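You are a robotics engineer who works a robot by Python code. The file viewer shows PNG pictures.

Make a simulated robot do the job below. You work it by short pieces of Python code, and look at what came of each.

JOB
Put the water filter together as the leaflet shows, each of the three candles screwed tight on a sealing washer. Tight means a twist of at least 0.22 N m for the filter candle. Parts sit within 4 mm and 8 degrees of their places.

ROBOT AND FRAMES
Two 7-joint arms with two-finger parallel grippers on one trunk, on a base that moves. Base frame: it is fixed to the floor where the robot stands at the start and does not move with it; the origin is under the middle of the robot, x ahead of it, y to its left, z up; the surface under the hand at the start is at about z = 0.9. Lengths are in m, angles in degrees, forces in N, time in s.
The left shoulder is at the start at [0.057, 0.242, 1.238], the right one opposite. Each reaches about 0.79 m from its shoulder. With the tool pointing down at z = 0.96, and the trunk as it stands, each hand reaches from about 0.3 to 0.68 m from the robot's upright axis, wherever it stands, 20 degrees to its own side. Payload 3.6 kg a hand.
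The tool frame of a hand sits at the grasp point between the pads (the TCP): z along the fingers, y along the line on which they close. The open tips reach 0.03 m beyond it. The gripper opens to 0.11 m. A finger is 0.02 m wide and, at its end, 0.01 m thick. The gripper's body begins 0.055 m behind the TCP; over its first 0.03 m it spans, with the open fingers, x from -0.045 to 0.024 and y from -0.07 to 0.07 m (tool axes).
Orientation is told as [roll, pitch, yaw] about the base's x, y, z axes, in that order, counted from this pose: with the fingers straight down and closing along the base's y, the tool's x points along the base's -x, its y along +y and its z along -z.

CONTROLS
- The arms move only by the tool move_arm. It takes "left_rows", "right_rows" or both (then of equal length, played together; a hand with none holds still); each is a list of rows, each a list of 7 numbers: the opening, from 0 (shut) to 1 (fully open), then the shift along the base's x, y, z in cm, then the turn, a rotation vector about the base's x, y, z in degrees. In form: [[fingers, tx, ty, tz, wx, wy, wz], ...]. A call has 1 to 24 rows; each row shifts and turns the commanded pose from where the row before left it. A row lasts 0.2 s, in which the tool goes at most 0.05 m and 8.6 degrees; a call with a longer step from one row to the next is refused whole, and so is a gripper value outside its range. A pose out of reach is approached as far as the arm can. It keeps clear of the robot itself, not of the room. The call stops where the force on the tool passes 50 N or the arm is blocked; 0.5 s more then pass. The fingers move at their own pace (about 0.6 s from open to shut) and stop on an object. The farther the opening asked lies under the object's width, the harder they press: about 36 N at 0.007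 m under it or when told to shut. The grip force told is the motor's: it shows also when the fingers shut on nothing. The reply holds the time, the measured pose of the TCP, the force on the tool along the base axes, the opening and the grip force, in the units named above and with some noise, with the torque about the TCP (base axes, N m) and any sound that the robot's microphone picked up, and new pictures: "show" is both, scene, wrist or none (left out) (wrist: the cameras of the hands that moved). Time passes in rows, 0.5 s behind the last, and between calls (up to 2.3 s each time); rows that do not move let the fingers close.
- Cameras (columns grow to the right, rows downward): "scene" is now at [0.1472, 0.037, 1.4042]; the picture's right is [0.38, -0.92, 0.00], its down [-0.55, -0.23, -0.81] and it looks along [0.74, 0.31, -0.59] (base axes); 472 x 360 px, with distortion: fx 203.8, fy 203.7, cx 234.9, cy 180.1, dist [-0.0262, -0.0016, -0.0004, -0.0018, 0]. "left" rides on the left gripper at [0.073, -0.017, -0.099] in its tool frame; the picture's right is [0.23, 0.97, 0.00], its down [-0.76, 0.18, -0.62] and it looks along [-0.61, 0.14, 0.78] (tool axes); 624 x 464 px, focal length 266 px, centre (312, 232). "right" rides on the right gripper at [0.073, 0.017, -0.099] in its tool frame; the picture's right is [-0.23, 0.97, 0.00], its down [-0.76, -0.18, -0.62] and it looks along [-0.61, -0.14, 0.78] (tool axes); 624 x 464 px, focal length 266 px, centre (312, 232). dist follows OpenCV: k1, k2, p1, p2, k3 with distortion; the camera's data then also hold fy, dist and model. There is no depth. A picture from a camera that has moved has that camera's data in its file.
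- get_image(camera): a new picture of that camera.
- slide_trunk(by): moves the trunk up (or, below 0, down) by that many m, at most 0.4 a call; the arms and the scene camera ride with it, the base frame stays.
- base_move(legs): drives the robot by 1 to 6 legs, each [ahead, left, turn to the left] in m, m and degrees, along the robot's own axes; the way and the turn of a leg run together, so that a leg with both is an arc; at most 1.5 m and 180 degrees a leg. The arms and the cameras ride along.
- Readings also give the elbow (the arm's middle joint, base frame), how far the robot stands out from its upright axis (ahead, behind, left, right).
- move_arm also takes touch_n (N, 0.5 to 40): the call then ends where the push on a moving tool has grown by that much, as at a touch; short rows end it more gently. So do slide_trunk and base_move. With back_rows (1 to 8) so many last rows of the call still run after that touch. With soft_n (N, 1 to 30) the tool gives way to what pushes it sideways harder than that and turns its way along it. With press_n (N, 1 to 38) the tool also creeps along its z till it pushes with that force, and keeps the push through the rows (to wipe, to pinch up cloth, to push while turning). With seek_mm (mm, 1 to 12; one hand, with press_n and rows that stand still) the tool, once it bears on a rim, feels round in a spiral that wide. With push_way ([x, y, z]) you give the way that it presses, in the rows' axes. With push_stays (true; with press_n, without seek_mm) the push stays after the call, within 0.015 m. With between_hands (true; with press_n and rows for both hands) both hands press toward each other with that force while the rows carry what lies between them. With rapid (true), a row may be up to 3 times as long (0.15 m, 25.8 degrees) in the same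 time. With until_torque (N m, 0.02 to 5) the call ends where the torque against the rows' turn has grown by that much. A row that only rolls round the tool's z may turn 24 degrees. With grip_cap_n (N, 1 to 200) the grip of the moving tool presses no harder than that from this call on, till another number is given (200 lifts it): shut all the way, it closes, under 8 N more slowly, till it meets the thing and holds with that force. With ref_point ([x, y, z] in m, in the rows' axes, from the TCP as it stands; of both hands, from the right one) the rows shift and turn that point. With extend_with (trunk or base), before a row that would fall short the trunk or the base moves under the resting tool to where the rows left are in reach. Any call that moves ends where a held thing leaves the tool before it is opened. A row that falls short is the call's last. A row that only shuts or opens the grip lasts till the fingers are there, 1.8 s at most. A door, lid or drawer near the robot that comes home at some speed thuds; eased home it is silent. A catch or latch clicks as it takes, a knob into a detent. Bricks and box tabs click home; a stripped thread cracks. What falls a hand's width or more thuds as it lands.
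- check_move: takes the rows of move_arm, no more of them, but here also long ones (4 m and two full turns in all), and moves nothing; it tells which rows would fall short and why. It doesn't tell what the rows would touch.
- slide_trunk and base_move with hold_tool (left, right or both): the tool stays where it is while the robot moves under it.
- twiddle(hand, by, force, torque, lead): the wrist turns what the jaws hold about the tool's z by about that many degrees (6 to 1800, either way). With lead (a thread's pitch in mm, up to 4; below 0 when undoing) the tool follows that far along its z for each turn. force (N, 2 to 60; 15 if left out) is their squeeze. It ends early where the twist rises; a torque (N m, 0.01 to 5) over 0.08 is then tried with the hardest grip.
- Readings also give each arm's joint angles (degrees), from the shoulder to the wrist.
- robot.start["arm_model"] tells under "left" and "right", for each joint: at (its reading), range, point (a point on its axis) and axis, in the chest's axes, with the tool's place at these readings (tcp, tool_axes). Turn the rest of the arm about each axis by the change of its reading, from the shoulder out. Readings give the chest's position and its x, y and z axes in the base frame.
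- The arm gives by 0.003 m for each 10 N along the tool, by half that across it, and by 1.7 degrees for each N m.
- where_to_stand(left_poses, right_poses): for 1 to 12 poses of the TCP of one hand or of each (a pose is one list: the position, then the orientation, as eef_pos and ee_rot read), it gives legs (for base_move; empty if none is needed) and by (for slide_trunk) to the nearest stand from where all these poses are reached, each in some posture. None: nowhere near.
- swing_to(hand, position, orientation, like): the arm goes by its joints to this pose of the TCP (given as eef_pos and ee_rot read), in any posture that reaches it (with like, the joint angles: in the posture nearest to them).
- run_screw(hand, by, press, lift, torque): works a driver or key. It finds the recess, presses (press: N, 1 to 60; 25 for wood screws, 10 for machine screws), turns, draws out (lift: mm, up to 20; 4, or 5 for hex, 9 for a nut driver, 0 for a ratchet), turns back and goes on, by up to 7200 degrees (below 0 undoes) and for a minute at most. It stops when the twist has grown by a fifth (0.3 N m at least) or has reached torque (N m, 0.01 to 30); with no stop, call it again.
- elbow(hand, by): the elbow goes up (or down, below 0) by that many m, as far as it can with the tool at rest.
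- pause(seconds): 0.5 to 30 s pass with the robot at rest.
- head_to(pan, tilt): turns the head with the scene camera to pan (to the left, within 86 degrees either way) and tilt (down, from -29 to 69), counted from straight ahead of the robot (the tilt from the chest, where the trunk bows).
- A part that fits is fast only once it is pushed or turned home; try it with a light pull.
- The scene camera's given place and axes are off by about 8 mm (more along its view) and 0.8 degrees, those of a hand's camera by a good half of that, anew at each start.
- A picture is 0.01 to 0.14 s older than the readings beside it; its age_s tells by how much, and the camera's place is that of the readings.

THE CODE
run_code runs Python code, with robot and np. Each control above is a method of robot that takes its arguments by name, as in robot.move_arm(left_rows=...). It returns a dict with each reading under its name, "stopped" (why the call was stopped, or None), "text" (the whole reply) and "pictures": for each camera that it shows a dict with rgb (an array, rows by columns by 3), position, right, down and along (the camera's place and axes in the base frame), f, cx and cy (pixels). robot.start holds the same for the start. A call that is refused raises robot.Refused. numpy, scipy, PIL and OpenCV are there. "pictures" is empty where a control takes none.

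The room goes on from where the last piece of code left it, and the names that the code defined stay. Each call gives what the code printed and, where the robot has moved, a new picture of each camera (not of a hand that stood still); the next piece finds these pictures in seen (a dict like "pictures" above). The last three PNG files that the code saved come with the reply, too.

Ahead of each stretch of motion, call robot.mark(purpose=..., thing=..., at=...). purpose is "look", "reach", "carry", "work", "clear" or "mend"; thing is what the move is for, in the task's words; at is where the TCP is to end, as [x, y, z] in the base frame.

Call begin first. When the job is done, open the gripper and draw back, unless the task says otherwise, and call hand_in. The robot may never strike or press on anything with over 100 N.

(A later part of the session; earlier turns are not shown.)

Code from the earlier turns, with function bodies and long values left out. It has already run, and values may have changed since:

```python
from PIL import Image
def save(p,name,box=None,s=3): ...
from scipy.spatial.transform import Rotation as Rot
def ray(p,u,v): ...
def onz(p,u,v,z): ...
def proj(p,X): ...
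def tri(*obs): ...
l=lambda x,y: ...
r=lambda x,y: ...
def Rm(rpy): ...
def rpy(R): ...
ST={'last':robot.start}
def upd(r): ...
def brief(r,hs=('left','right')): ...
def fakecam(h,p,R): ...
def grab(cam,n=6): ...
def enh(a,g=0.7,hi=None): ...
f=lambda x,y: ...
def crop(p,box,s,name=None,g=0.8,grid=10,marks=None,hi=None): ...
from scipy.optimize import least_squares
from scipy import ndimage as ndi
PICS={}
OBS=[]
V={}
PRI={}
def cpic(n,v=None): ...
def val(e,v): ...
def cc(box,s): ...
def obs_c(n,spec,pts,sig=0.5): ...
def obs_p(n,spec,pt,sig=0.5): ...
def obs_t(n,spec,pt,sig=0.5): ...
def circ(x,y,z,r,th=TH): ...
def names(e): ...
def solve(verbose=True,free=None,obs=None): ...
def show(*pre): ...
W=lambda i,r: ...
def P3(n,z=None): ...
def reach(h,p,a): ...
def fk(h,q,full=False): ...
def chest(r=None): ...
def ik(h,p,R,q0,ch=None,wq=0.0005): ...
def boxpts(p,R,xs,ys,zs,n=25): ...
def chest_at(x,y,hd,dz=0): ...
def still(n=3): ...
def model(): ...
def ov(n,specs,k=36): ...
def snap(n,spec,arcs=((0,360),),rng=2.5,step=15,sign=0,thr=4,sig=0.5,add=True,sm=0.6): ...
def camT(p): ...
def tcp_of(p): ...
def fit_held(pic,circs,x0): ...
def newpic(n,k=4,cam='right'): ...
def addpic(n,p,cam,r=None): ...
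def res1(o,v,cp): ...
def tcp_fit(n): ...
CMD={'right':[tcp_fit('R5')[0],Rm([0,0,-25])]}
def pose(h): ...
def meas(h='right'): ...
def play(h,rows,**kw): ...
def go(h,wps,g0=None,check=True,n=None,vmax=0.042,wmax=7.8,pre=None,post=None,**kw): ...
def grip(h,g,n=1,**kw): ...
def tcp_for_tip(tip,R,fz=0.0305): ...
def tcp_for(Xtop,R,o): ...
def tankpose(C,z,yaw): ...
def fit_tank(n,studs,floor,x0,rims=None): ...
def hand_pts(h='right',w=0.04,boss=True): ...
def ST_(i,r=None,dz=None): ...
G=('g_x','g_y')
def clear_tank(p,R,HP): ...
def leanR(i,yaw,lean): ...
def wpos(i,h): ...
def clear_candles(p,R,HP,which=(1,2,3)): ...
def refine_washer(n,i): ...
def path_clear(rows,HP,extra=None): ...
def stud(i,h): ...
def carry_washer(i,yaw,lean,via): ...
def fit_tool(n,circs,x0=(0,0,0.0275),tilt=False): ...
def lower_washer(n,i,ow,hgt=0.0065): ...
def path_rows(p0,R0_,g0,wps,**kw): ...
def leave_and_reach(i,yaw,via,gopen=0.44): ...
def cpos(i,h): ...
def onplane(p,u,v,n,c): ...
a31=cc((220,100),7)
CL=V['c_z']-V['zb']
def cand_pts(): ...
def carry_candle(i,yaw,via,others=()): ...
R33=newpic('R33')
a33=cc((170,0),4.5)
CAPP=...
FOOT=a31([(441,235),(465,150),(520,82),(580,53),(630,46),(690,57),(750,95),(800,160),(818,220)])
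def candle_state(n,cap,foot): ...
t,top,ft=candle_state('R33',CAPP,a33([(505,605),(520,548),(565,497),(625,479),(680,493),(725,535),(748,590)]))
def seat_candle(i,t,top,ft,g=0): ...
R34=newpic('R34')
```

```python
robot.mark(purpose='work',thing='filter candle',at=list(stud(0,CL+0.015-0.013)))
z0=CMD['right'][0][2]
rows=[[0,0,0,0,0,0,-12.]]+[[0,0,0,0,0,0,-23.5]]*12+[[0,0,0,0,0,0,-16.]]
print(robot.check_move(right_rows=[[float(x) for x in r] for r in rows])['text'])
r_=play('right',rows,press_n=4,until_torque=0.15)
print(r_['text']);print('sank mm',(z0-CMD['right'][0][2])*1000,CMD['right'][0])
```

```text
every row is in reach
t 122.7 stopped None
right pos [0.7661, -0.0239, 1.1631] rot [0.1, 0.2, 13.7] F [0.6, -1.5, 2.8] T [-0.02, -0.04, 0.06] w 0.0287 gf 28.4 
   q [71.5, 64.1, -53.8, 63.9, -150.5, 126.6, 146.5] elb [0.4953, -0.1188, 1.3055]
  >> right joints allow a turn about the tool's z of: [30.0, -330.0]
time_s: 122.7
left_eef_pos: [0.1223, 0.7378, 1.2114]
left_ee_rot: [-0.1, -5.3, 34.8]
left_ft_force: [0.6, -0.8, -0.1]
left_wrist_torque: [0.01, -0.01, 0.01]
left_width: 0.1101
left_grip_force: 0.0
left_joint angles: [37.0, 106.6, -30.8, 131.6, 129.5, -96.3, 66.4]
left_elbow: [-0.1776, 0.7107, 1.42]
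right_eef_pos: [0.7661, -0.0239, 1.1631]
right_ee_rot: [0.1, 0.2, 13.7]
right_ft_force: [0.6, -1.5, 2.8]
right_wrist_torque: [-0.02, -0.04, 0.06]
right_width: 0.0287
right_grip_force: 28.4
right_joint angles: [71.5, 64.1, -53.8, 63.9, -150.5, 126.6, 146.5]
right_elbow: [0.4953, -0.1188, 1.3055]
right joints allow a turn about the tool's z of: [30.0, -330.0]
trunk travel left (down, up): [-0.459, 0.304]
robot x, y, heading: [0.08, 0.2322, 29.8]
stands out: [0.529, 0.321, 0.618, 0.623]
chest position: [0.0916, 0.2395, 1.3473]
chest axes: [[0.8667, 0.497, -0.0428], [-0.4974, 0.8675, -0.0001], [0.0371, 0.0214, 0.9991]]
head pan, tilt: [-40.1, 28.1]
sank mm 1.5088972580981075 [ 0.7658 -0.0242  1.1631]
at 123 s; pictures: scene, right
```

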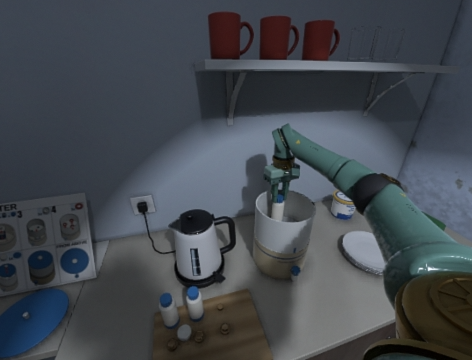

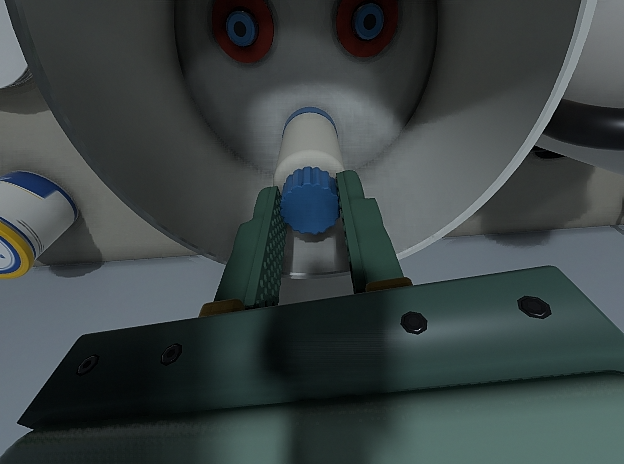

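```python
def fixpic(n,studs=(0,1,2),rim=True,verbose=True):
    n0=len(OBS)
    for rng in(4,2):
        del OBS[n0:]
        for i in studs: snap(n,ST_(i,'s_rh'),rng=min(rng,3),step=30,sig=0.4,sign=1,thr=1.5)
        if rim:
            p=cpic(n);arcs=[]
            for a in range(0,360,8):
                X=circ(V['g_x'],V['g_y'],V['g_z'],V['ut_r'],np.radians([a]))
                if (X[0]-p['position'])@p['along']<0.03: continue
                u,v=proj(p,X)[0]
                if 5<u<619 and 5<v<250 and not(200<u<420 and v>90): arcs.append((a,a+1))
            snap(n,G+('g_z','ut_r'),rng=rng+1,step=8,arcs=arcs,sig=0.9,thr=3)
        solve(False,free=lambda k:k.startswith(n+'.j'),obs=OBS[n0:])
    cp={n:cpic(n)}
    if verbose: print(n,[(len(o[3]),round(float(np.sqrt((res1(o,V,cp)**2).mean())),2)) for o in OBS[n0:]],tcp_fit(n)[0],'raw',PICS[n]['tp'])
    return tcp_fit(n)[0]
R35=newpic('R35')
fixpic('R33',(1,2));fixpic('R34',(1,2));fixpic('R35',(1,2))
crop(R35,(0,0,624,300),2.4,'b.png',marks=ov('R35',[ST_(i,'s_rh') for i in range(3)]+[G+('g_z','ut_r')],72),g=0.7,grid=20)
```

```text
R33 [(12, 0.11), (12, 0.14), (10, 0.42)] [ 0.7681 -0.0223  1.1799] raw [ 0.7685 -0.0233  1.1801]
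R34 [(12, 0.09), (12, 0.11), (8, 0.52)] [ 0.7653 -0.0233  1.1649] raw [ 0.7666 -0.0229  1.1646]
R35 [(12, 0.26), (12, 0.2), (16, 0.4)] [ 0.765  -0.0232  1.1634] raw [ 0.7656 -0.0245  1.1631]
at 123 s; pictures: b.png
```

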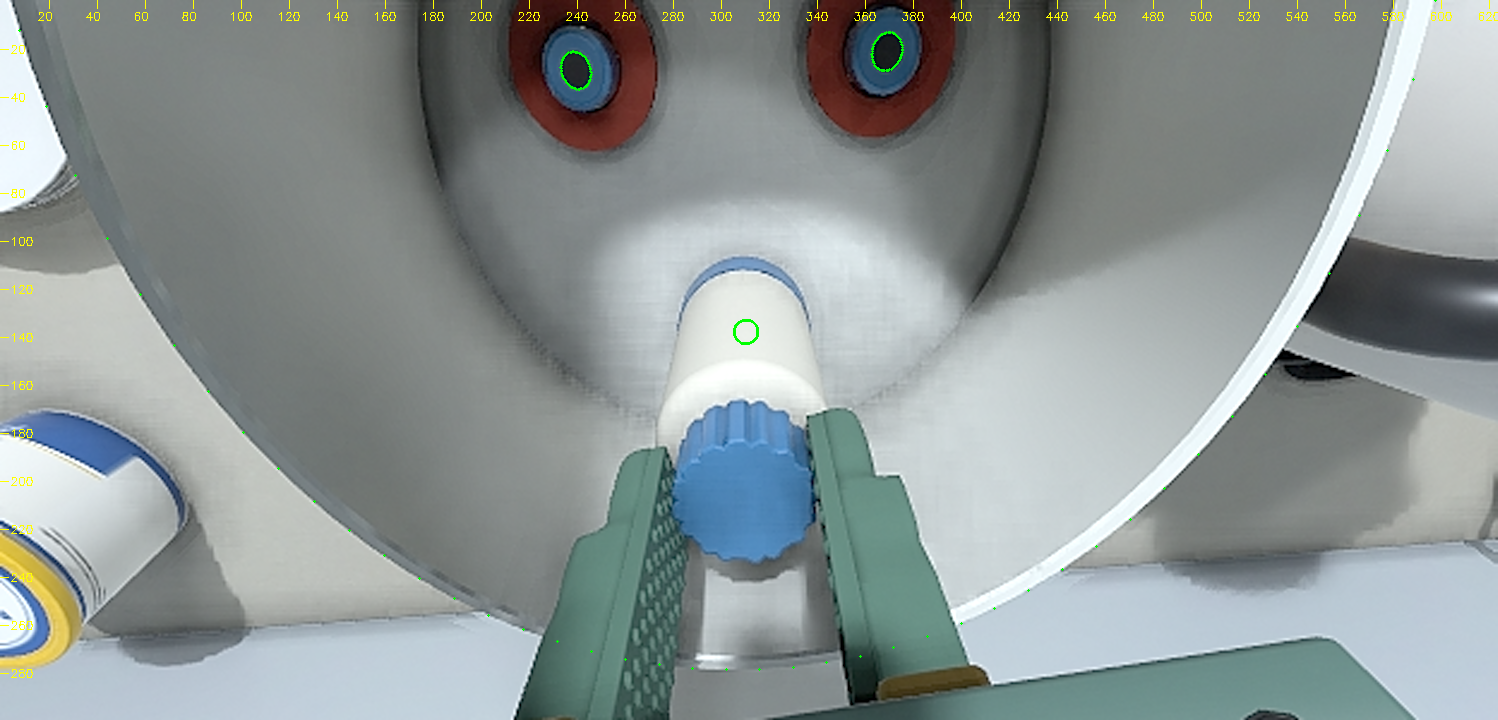

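```python
r_=upd(robot.twiddle(hand='right',by=1800,force=15,torque=0.30,lead=2.0));brief(r_,('right',));print(r_['text'])
CMD['right']=list(meas());ST['g_right']=r_['right_width']/0.11
R36=newpic('R36');print(CMD['right'][0],rpy(CMD['right'][1]))
crop(R36,(0,0,624,300),2.4,'b.png',marks=ov('R36',[ST_(i,'s_rh') for i in range(3)]+[G+('g_z','ut_r')],72),g=0.7,grid=20)
```

```text
t 185.2 stopped the twist at the wrist rose to the torque asked for
right pos [0.7651, -0.0243, 1.1597] rot [-0.2, -0.5, 123.4] F [0.1, -0.9, -0.1] T [0.0, 0.01, -0.01] w 0.0457 gf 0.1 
   q [82.3, 67.2, -72.9, 64.7, -135.6, 116.8, 44.0] elb [0.4966, -0.1297, 1.3275]
  >> fingers rolled: 785.0 | strokes: 7 | stopped: the twist at the wrist rose to the torque asked for
time_s: 185.2
left_eef_pos: [0.1226, 0.7378, 1.2114]
left_ee_rot: [-0.1, -5.3, 34.8]
left_ft_force: [-0.8, 0.1, -1.0]
left_mean force: [-0.1, -0.08, -0.15]
left_wrist_torque: [0.02, 0.0, -0.01]
left_width: 0.1101
left_grip_force: 0.1
left_joint angles: [37.0, 106.6, -30.8, 131.6, 129.5, -96.3, 66.4]
left_elbow: [-0.1776, 0.7107, 1.42]
right_eef_pos: [0.7651, -0.0243, 1.1597]
right_ee_rot: [-0.2, -0.5, 123.4]
right_ft_force: [0.1, -0.9, -0.1]
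right_mean force: [-0.27, 0.28, -0.47]
right_wrist_torque: [0.0, 0.01, -0.01]
right_width: 0.0457
right_grip_force: 0.1
right_joint angles: [82.3, 67.2, -72.9, 64.7, -135.6, 116.8, 44.0]
right_elbow: [0.4966, -0.1297, 1.3275]
trunk travel left (down, up): [-0.459, 0.304]
robot x, y, heading: [0.08, 0.2322, 29.8]
stands out: [0.526, 0.321, 0.618, 0.665]
chest position: [0.092, 0.2395, 1.3473]
chest axes: [[0.8667, 0.497, -0.0431], [-0.4975, 0.8675, 0.0001], [0.0374, 0.0214, 0.9991]]
head pan, tilt: [-40.1, 28.1]
fingers rolled: 785.0
strokes: 7
stopped: the twist at the wrist rose to the torque asked for
[ 0.7649 -0.0246  1.1599] [ -0.1763  -0.3889 123.391 ]
at 185 s; pictures: scene, right, b.png
```

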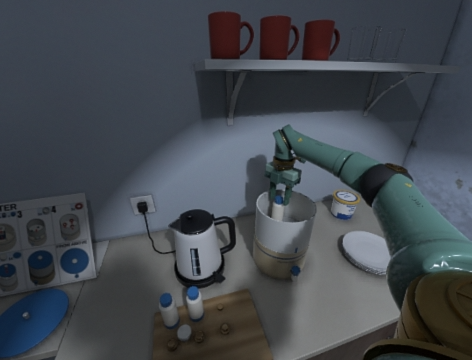

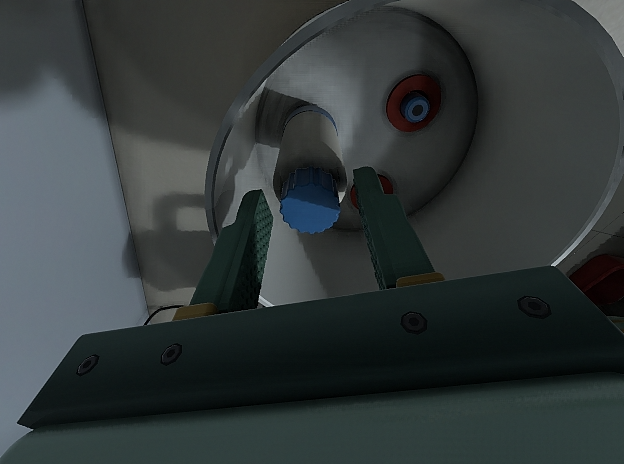

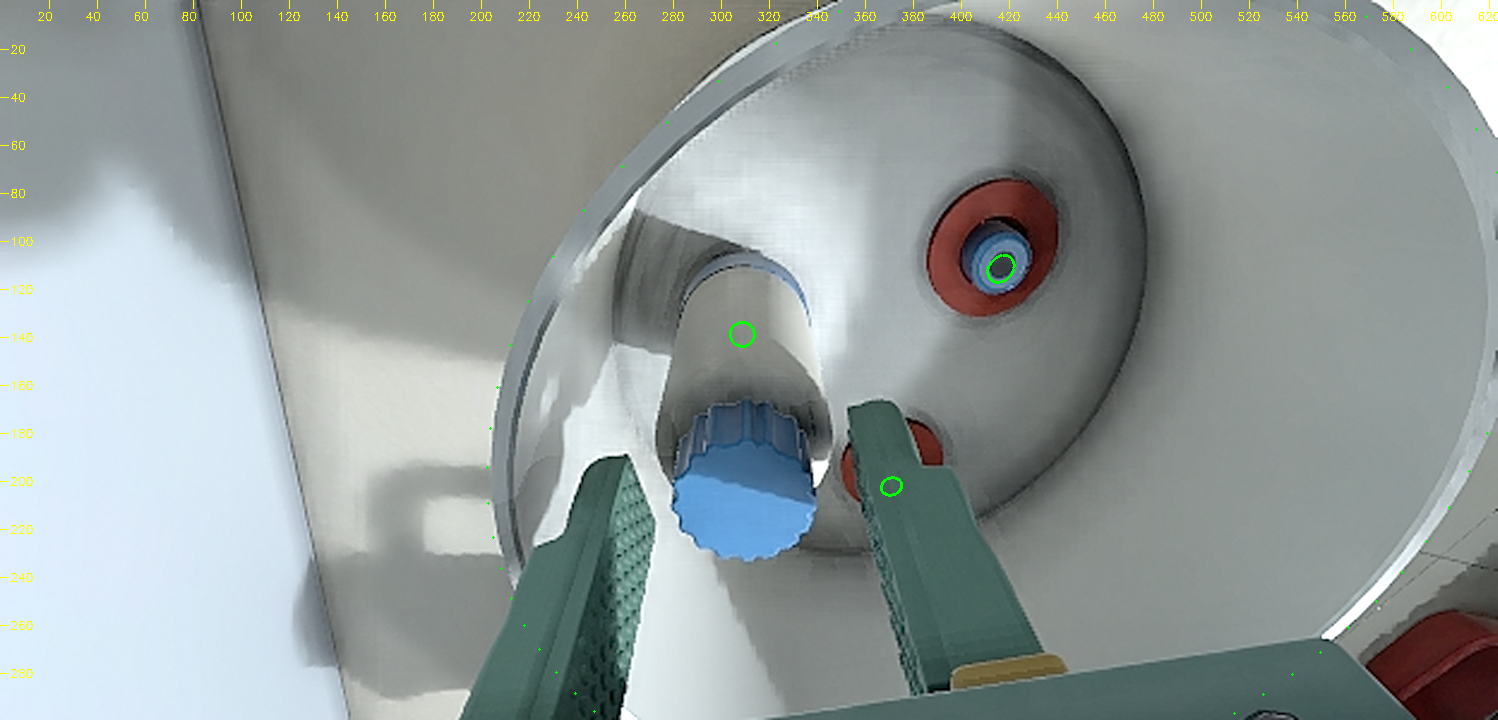

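```python
fixpic('R36',(2,))
ims=[crop(PICS[n],(275,92,345,140),10,g=0.7,grid=0) for n in('R33','R34','R35','R36')]
Image.fromarray(np.vstack([np.hstack(ims[:2]),np.hstack(ims[2:])])).save('a.png')
V['c_zf']=V['zb']
for k,o in enumerate(OBS):
    if o[0]=='c' and o[2][-1]=='c_r' and o[2][2]=='zb': OBS[k]=(o[0],o[1],(o[2][0],o[2][1],'c_zf','c_r'),o[3],o[4])
solve(False);show('c_','zb','w_','g_')
CP=snap('R36',('t0_x','t0_y',1.1445,'c_rk'),rng=2.5,step=10,add=False)
print(fit_held('R36',[(0,V['c_rk'],CAPP)],[0.765,-0.023,1.145]))
crop(R36,(250,150,370,250),9,'b.png',marks=[CAPP],g=0.7)
S9=newpic('S9',6,'scene');crop(S9,(145,275,275,360),9,'c.png',g=0.6)
```

```text
R36 [(12, 0.12), (7, 0.87)] [ 0.7646 -0.0238  1.16  ] raw [ 0.7648 -0.0249  1.16  ]
c_z=1.0172(0.8), c_r=0.0212(0.2), c_rk=0.0148(0.1), c_zf=0.9078(0.8)
zb=0.9081(0.8)
w_h=0.0032(0.4), w_ro=0.0200(0.1), w_ri=0.0100(0.1)
g_x=0.7186(0.3), g_y=-0.0272(0.3), g_z=1.1471(0.8), g_zf=1.0265(1.0), g_zs=1.0430(0.0), g_sh=0.0167(0.4)
(array([ 0.7653, -0.0246,  1.145 ]), np.float64(0.26167273134425395))
at 185 s; pictures: a.png, b.png, c.png
```

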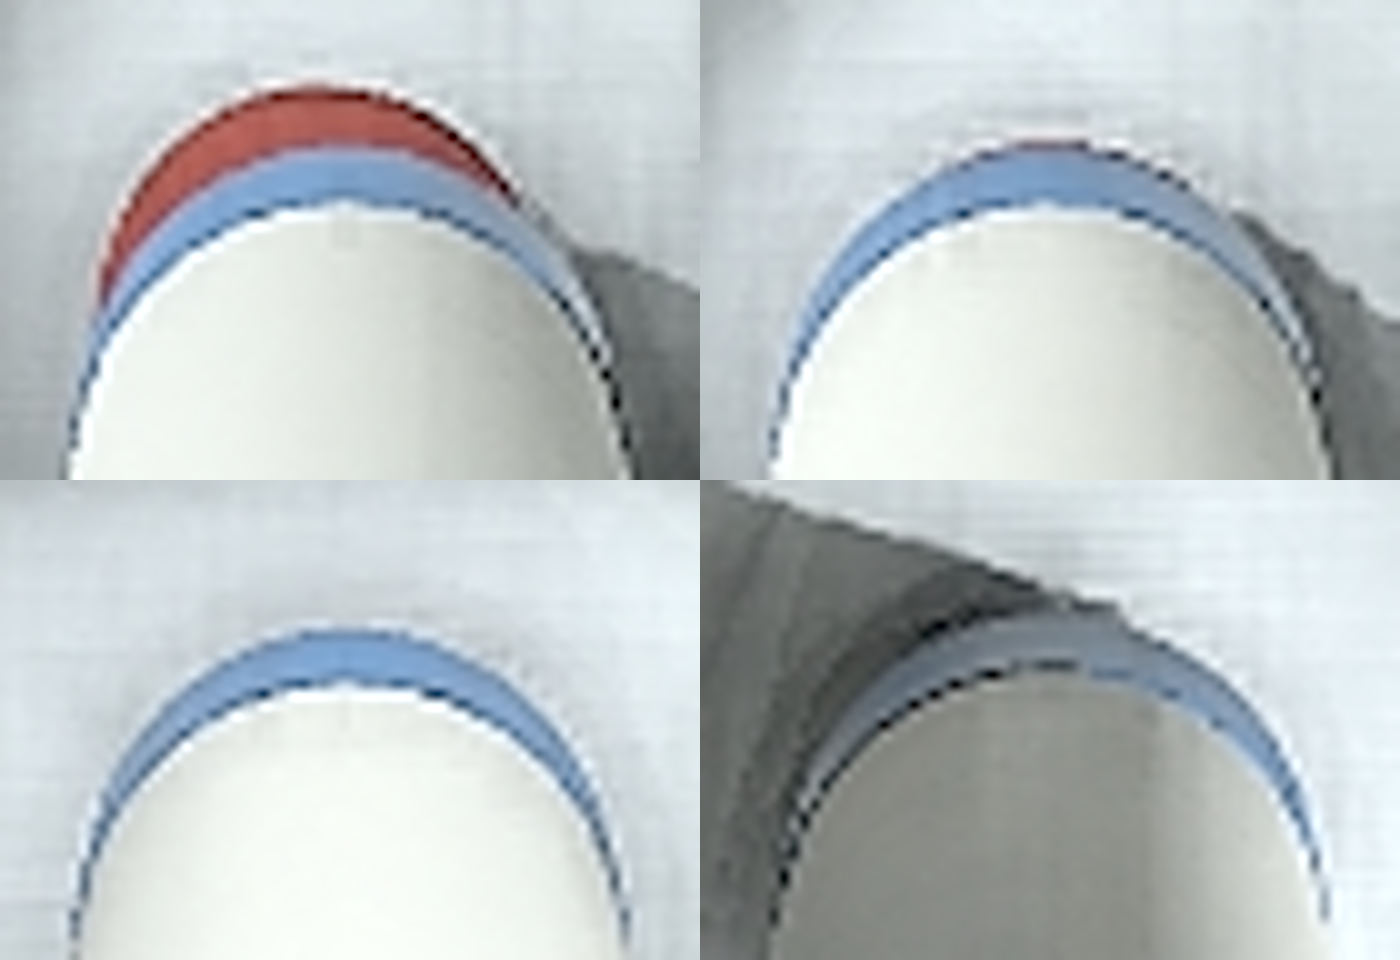

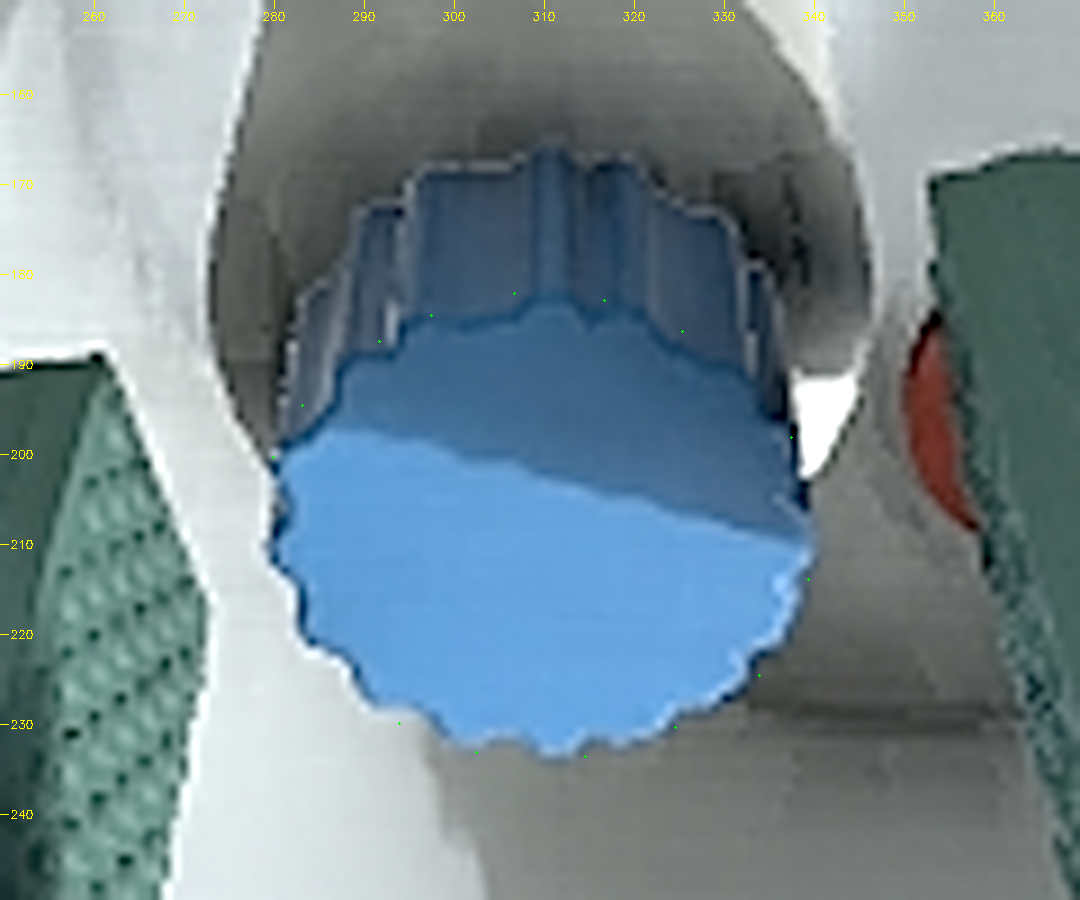

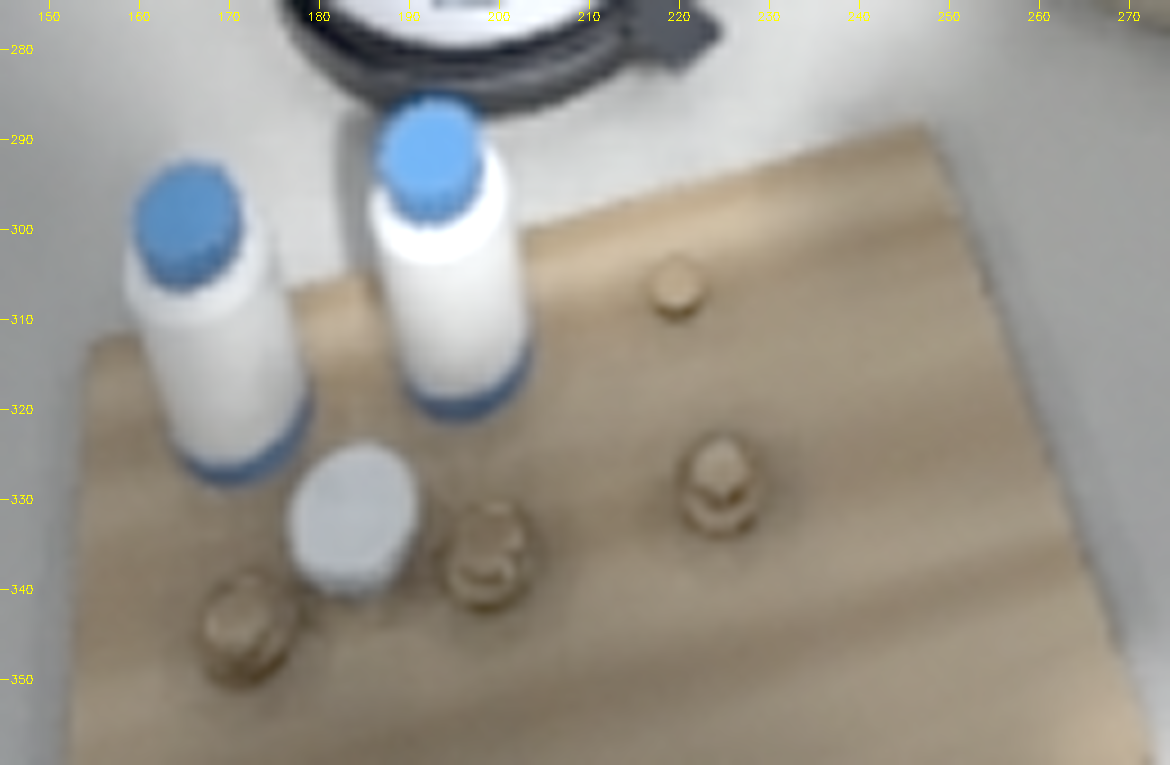

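```python
V.update(u1_x=V['t1_x'],u1_y=V['t1_y'],u2_x=V['t2_x'],u2_y=V['t2_y'],u_z=1.032,u_zb=1.028,u_r=0.020)
def redsnap(n,spec,arcs,rng=4,step=12):
    p=cpic(n);a=[val(e,V) for e in spec];img=p['rgbf'];lum=ndi.gaussian_filter(img[...,1]+img[...,2],0.5);out=[]
    for a0,a1 in arcs:
        for t_ in np.radians(np.arange(a0,a1,step)):
            q=proj(p,circ(*a,th=np.array([t_-0.02,t_,t_+0.02])));d=q[2]-q[0];nn=np.array([d[1],-d[0]])/np.linalg.norm(d)
            if nn@(proj(p,circ(a[0],a[1],a[2],a[3]*1.02,th=np.array([t_])))[0]-q[1])<0: nn=-nn
            if not(6<q[1][0]<618 and 6<q[1][1]<255): continue
            ts=np.arange(-rng,rng,0.1);xy=q[1]+ts[:,None]*nn;pr=ndi.map_coordinates(lum,[xy[:,1],xy[:,0]],order=3,prefilter=False)
            g=np.gradient(pr);i=g.argmax()
            if 0<i<len(ts)-1: out.append(q[1]+ts[i]*nn)
    return np.array(out)
n0=len(OBS)
for n,ws in(('R30',(1,2)),('R33',(1,2)),('R34',(1,2)),('R35',(1,2)),('R36',(2,))):
    p=cpic(n)
    for i in ws:
        az=np.degrees(np.arctan2(V[f't{i}_y']-p['position'][1],V[f't{i}_x']-p['position'][0]))
        for zz,arc in(('u_z',(az-80,az+81)),('u_zb',(az+110,az+251))):
            e=redsnap(n,(f'u{i}_x',f'u{i}_y',zz,'u_r'),(arc,))
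            if len(e): obs_c(n,(f'u{i}_x',f'u{i}_y',zz,'u_r'),e,0.4)
PRI['u_r']=(0.020,0.0002)
solve(False);show('u1','u2','u_','g_','t0','t1','t2')
cp={n:cpic(n) for n in PICS};print([(o[1],o[2][0],o[2][2],round(float(np.sqrt((res1(o,V,cp)**2).mean())),2)) for o in OBS[n0:]])
top,e=fit_held('R36',[(0,V['c_rk'],CAPP)],[0.765,-0.023,1.145]);print('top',top,'foot',top[2]-(V['c_z']-V['c_zf']),'tcp',tcp_fit('R36')[0],tcp_fit('R32')[0])
ims=[crop(PICS['R36'],(380,65,450,140),9,g=0.7,grid=0,marks=ov('R36',[('u2_x','u2_y','u_z','u_r'),('u2_x','u2_y','u_zb','u_r')],48)),crop(PICS['R34'],(172,80,242,155),9,g=0.7,grid=0,marks=ov('R34',[('u2_x','u2_y','u_z','u_r'),('u2_x','u2_y','u_zb','u_r')],48))]
Image.fromarray(np.hstack(ims)).save('a.png')
```

```text
u1_x=0.6917(0.3), u1_y=0.0116(0.3)
u2_x=0.6973(0.3), u2_y=-0.0707(0.4)
u_z=1.0305(0.9), u_zb=1.0271(1.0), u_r=0.0204(0.1)
g_x=0.7186(0.3), g_y=-0.0272(0.3), g_z=1.1470(0.7), g_zf=1.0267(0.9), g_zs=1.0430(0.0), g_sh=0.0167(0.4)
t0_x=0.7656(0.4), t0_y=-0.0235(0.4)
t1_x=0.6921(0.3), t1_y=0.0115(0.3)
t2_x=0.6981(0.3), t2_y=-0.0699(0.4)
[('R30', 'u1_x', 'u_z', 0.23), ('R30', 'u1_x', 'u_zb', 0.32), ('R30', 'u2_x', 'u_z', 0.14), ('R30', 'u2_x', 'u_zb', 0.14), ('R33', 'u1_x', 'u_z', 0.8), ('R33', 'u1_x', 'u_zb', 0.75), ('R33', 'u2_x', 'u_z', 0.18), ('R33', 'u2_x', 'u_zb', 0.16), ('R34', 'u1_x', 'u_z', 0.83), ('R34', 'u1_x', 'u_zb', 0.78), ('R34', 'u2_x', 'u_z', 0.5), ('R34', 'u2_x', 'u_zb', 0.13), ('R35', 'u1_x', 'u_z', 1.1), ('R35', 'u1_x', 'u_zb', 0.77), ('R35', 'u2_x', 'u_z', 0.48), ('R35', 'u2_x', 'u_zb', 0.95), ('R36', 'u2_x', 'u_z', 0.45), ('R36', 'u2_x', 'u_zb', 0.13)]
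top [ 0.7652 -0.0246  1.1449] foot 1.0355418180428995 tcp [ 0.7648 -0.0241  1.1599] [0.5624 0.215  1.0316]
at 185 s; pictures: a.png
```

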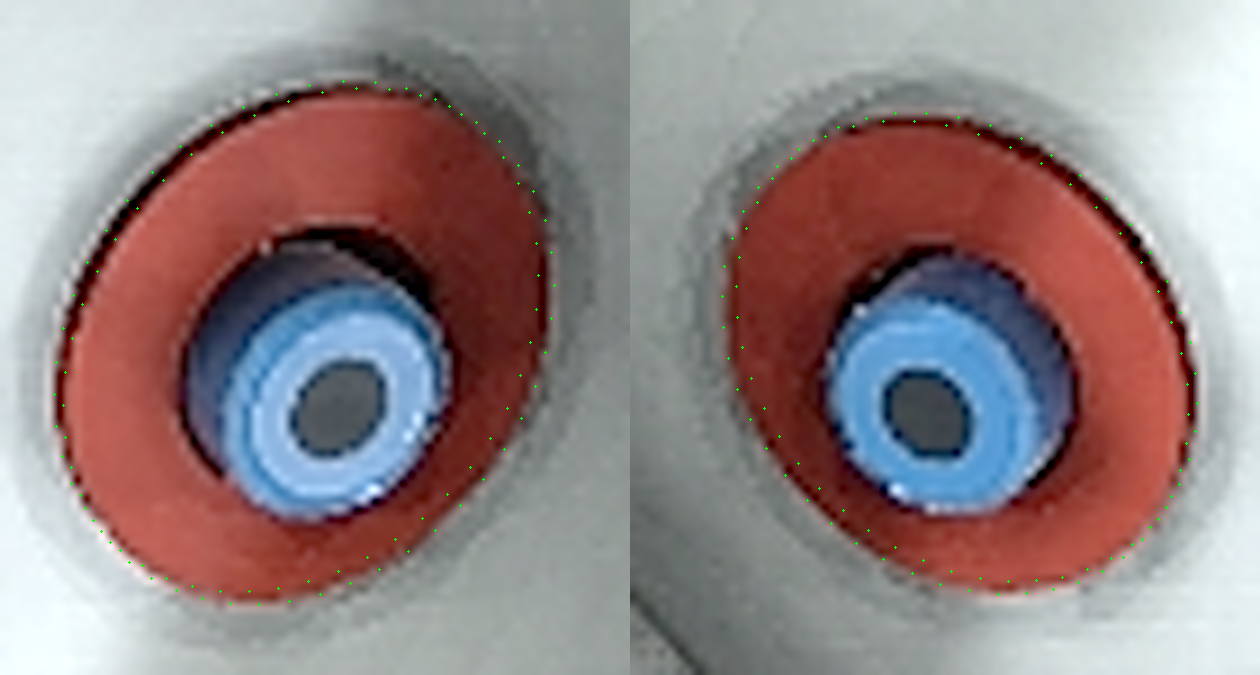

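```python
ims=[]
for n in('R33','R34','R35','R36'):
    p=cpic(n);tz=tcp_fit(n)[0]
    q=proj(p,circ(V['t0_x'],V['t0_y'],V['u_zb'],0.020,np.linspace(0,6.283,200)));q2=proj(p,circ(V['t0_x'],V['t0_y'],tz[2]-0.1243,V['c_r'],np.linspace(0,6.283,200)))
    print(n,'washer edge',q[q[:,1].argmin()],'candle on axis',q2[q2[:,1].argmin()],tz)
    ims.append(crop(PICS[n],(275,92,345,140),10,g=0.7,grid=0,marks=[q[::3]]))
Image.fromarray(np.vstack([np.hstack(ims[:2]),np.hstack(ims[2:])])).save('a.png')
```

```text
R33 washer edge [307.0138  98.9887] candle on axis [306.6524 105.8495] [ 0.7681 -0.0226  1.1797]
R34 washer edge [309.9071 104.6783] candle on axis [309.938  107.3501] [ 0.7653 -0.0235  1.1648]
R35 washer edge [310.8439 105.6455] candle on axis [310.8118 107.8347] [ 0.7651 -0.0235  1.1631]
R36 washer edge [309.2696 104.4512] candle on axis [309.2428 105.6925] [ 0.7648 -0.0241  1.1599]
at 185 s; pictures: a.png
```

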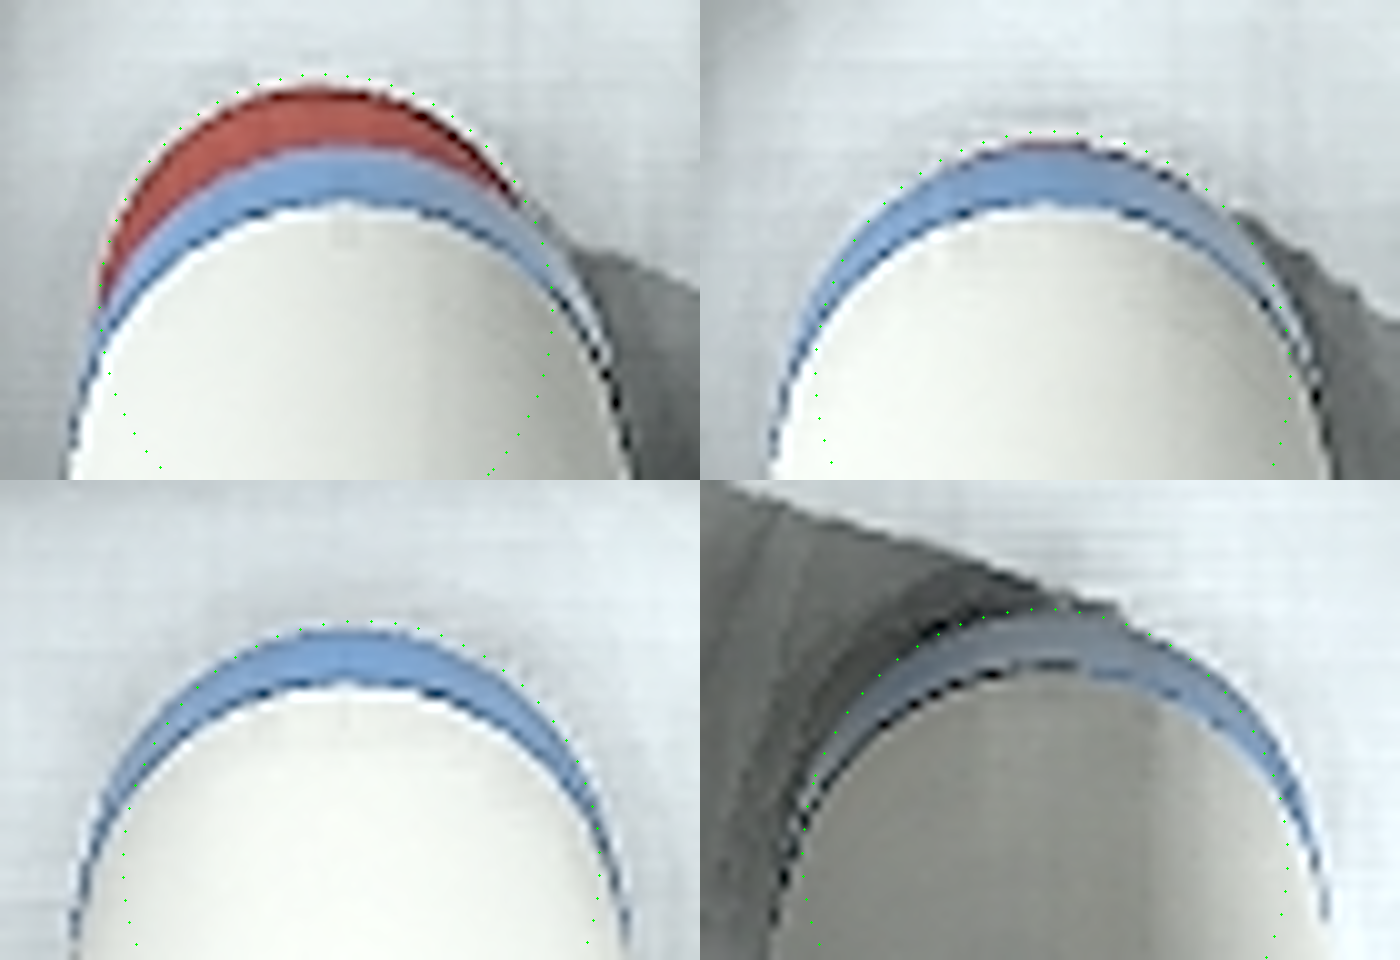

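```python
robot.mark(purpose='work',thing='filter candle',at=list(CMD['right'][0]))
y0=rpy(CMD['right'][1])[2]
r_=grip('right',0,grip_cap_n=200)
r_=play('right',[[0,0,0,0,0,0,-1.5]]*16,until_torque=0.27)
print('turned',y0-r_['right_ee_rot'][2])
```

```text
t 186.2 stopped None
right pos [0.7653, -0.024, 1.1595] rot [-0.2, -0.5, 123.5] F [-0.6, -1.3, 1.6] T [0.09, 0.12, 0.11] w 0.0287 gf 36.0 
   q [82.3, 67.0, -73.0, 64.6, -135.6, 116.8, 43.9] elb [0.4945, -0.1288, 1.3273]
  >> right joints allow a turn about the tool's z of: [140.0, -220.0]
   cmd [ 0.7649 -0.0246  1.1599] meas-cmd mm [ 0.2  0.3 -0.2] deg [-0.    0.    0.08]
t 187.5 stopped stopped in row 5 (right hand): the torque grew by the amount asked; the commanded pose is now the measured one
right pos [0.7652, -0.024, 1.1594] rot [-0.3, -0.2, 119.7] F [-0.7, -0.4, 1.2] T [0.03, 0.03, -0.09] w 0.0287 gf 36.0 
   q [81.8, 67.2, -72.4, 64.9, -135.9, 116.7, 47.9] elb [0.4941, -0.1307, 1.3258]
  >> right joints allow a turn about the tool's z of: [130.0, -220.0] | stopped in row 5 (right hand): the torque grew by the amount asked; the commanded pose is now the measured one
turned 3.6910030416783286
at 187 s; pictures: scene, right
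```

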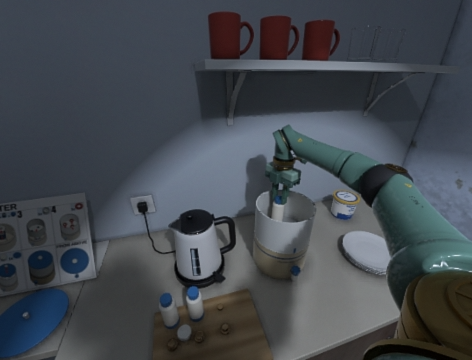

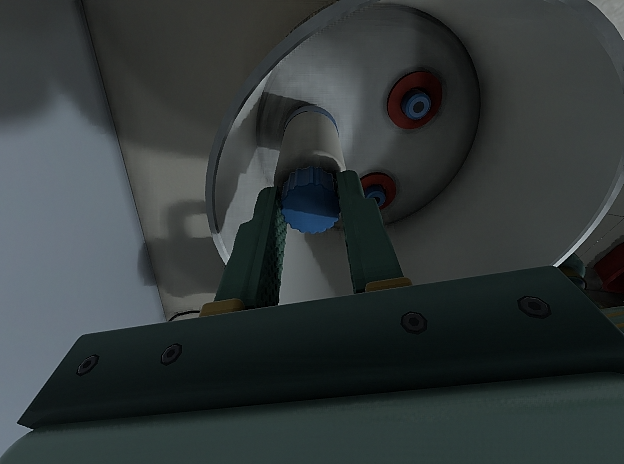

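```python
p0,R0_=pose('right');y=rpy(R0_)[2]
robot.mark(purpose='reach',thing='filter candle',at=list(cpos(2,0)))
yc=-125
print(clear_candles(cpos(2,0),Rm([0,0,yc]),hand_pts(w=0.046),which=(3,)))
go('right',[(p0+[0,0,0.045],Rm([0,0,y+8]),0.4),(np.array([0.64,0.09,1.205]),Rm([0,0,y+50]),0.4),(cpos(2,0.10)+[0.005,-0.02,0],Rm([0,0,yc-12]),0.4),(cpos(2,0.022),Rm([0,0,yc]),0.4)],pre=[[0.4,0,0,0,0,0,0]]*2,vmax=0.042,wmax=8.0)
R37=newpic('R37')
crop(R37,(220,90,400,260),6.5,'b.png',marks=ov('R37',[('c2_x','c2_y','c_z','c_rk'),('c2_x','c2_y','c_zf','c_r')],36),g=0.7)
```

```text
22.0
t 192.1 stopped None
right pos [0.5551, 0.2845, 1.0532] rot [0.0, 0.2, -124.5] F [-1.1, 0.4, -0.7] T [-0.04, 0.0, 0.01] w 0.0439 gf 0.1 
   q [75.2, 42.1, -85.8, 103.6, -136.8, 103.5, 3.5] elb [0.5305, -0.0044, 1.2708]
  >> right joints allow a turn about the tool's z of: [190.0, -190.0]
   cmd [0.5548 0.2837 1.0542] meas-cmd mm [-0.3  0.6 -0.3] deg [ 0.12 -0.2   0.45]
at 192 s; pictures: scene, right, b.png
```

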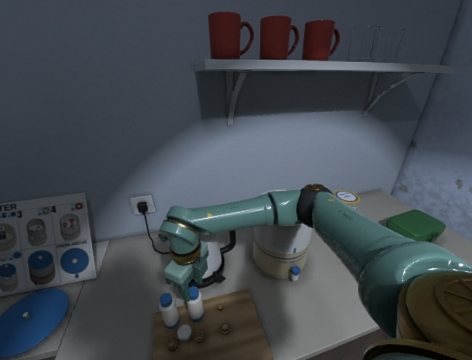

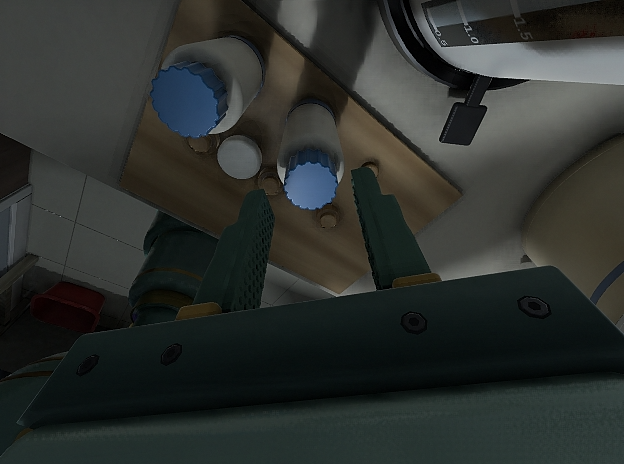

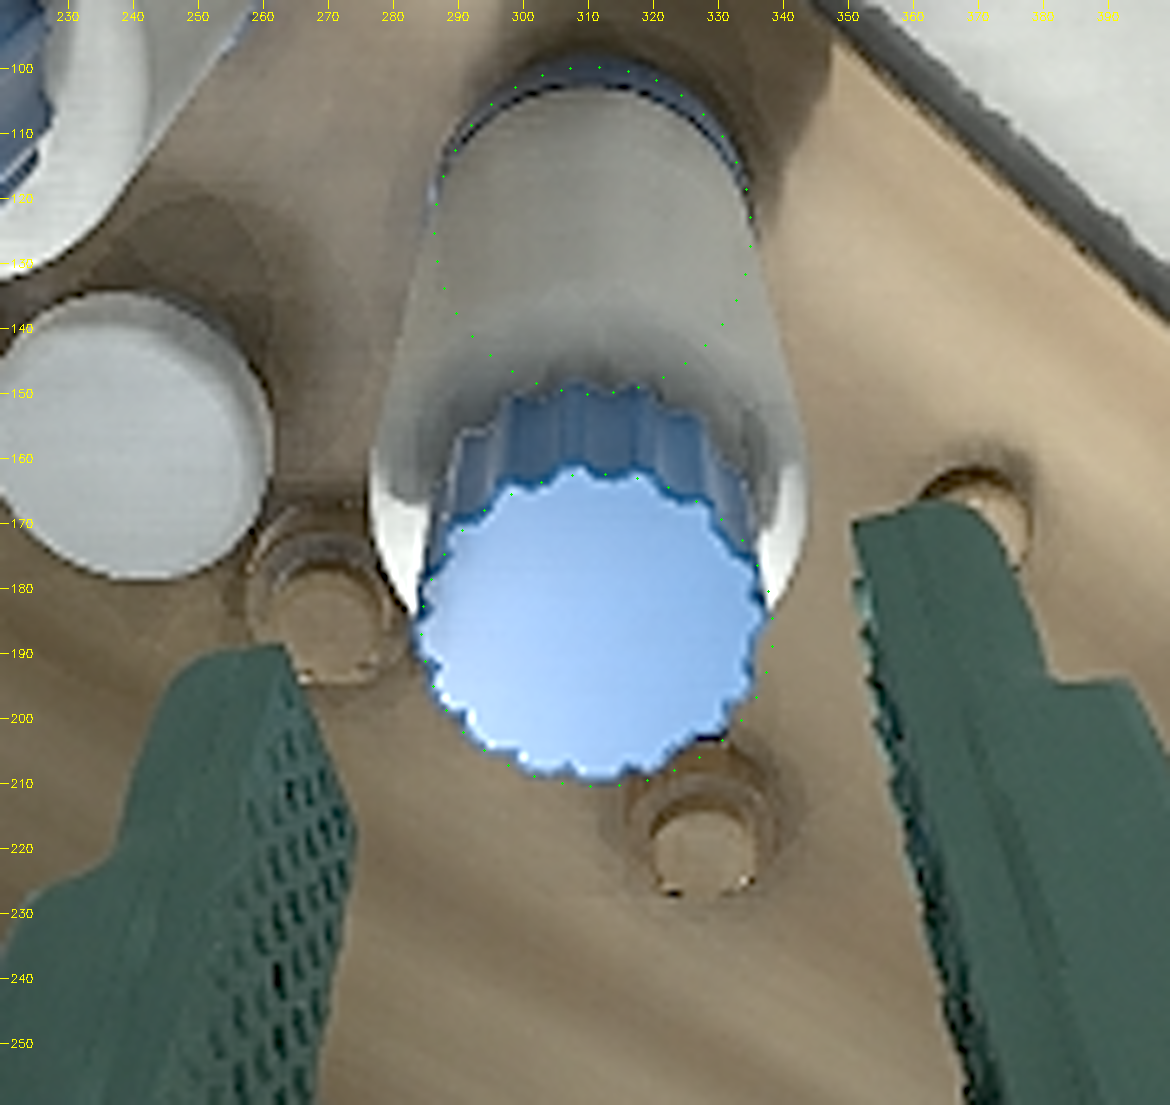

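```python
a37=cc((220,90),6.5)
obs_c('R37',('c2_x','c2_y','c_z','c_rk'),a37([(413,620),(428,570),(460,520),(510,483),(575,463),(640,470),(705,502),(750,560),(768,620),(757,680),(722,738),(650,775),(595,785),(530,772),(475,740),(432,690)]),0.6)
obs_c('R37',('c2_x','c2_y','c_zf','c_r'),a37([(428,200),(455,125),(510,75),(590,54),(660,68),(720,120),(750,195)]),0.6)
obs_c('R37',('n_x','n_y','n_z','n_r'),a37([(272,470),(240,545),(150,580),(60,555),(0,490)]),0.8)
solve(False);show('c','zb')
t=tcp_fit('R37')[0];print(t,CMD['right'][0],cpos(2,0)-t);CMD['right'][0]=t
go('right',[(cpos(2,0.008),Rm([0,0,yc]),0.36),(cpos(2,0),Rm([0,0,yc]),0.36)],n=3,post=[[0,0,0,0,0,0,0]]*3,grip_cap_n=28)
assert 0.026<ST['last']['right_width']<0.031
R38=newpic('R38')
carry_candle(2,-40,[([0.56,0.23,1.21],-105),([0.595,0.11,1.288],-80),([0.675,-0.02,1.288],-56),([0.693,-0.058,1.255],-47)])
R39=newpic('R39');crop(R39,(0,0,624,300),2.4,'a.png',marks=ov('R39',[ST_(i,'s_rh') for i in range(3)]+[G+('g_z','ut_r')],72),g=0.7,grid=20)
crop(R39,(220,90,400,260),6.5,'b.png',g=0.7)
```

```text
c1_x=0.5620(0.4), c1_y=0.2144(0.4), c2_x=0.5550(0.3), c2_y=0.2838(0.3), c3_x=0.5481(0.4), c3_y=0.3531(0.4), c_z=1.0173(0.8), c_r=0.0213(0.2), c_rk=0.0148(0.1), c_zf=0.9080(0.8)
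zb=0.9080(0.8)
[0.5534 0.2832 1.0536] [0.5548 0.2837 1.0542] [ 0.0015  0.0006 -0.0213]
t 194.3 stopped None
right pos [0.5561, 0.285, 1.033] rot [0.1, 0.0, -124.6] F [-0.1, -0.6, 1.9] T [-0.08, 0.01, -0.01] w 0.0292 gf 25.0 
   q [73.0, 41.2, -86.4, 101.5, -137.6, 101.1, 3.8] elb [0.5272, 0.0005, 1.2635]
  >> right joints allow a turn about the tool's z of: [180.0, -190.0]
   cmd [0.555  0.2838 1.0323] meas-cmd mm [0.8 1.1 1.2] deg [-0.05 -0.05  0.34]
18 {'body': 86.6, 'boss': 93.6, 'fing': 16.9, 'cam': 121.0, 'collar': 136.7, 'candle': 16.8}
t 198.4 stopped None
right pos [0.6983, -0.0705, 1.1801] rot [-0.1, 0.0, -39.8] F [-0.5, -0.4, -0.7] T [-0.02, 0.02, 0.02] w 0.0292 gf 24.8 
   q [112.4, 83.3, -107.8, 85.4, -124.7, 112.5, -145.5] elb [0.4374, -0.1974, 1.3575]
  >> right joints allow a turn about the tool's z of: [320.0, -20.0]
   cmd [ 0.6981 -0.0699  1.1785] meas-cmd mm [ 0.7 -0.4  1.3] deg [0.02 0.03 0.21]
at 198 s; pictures: scene, right, a.png, b.png
```

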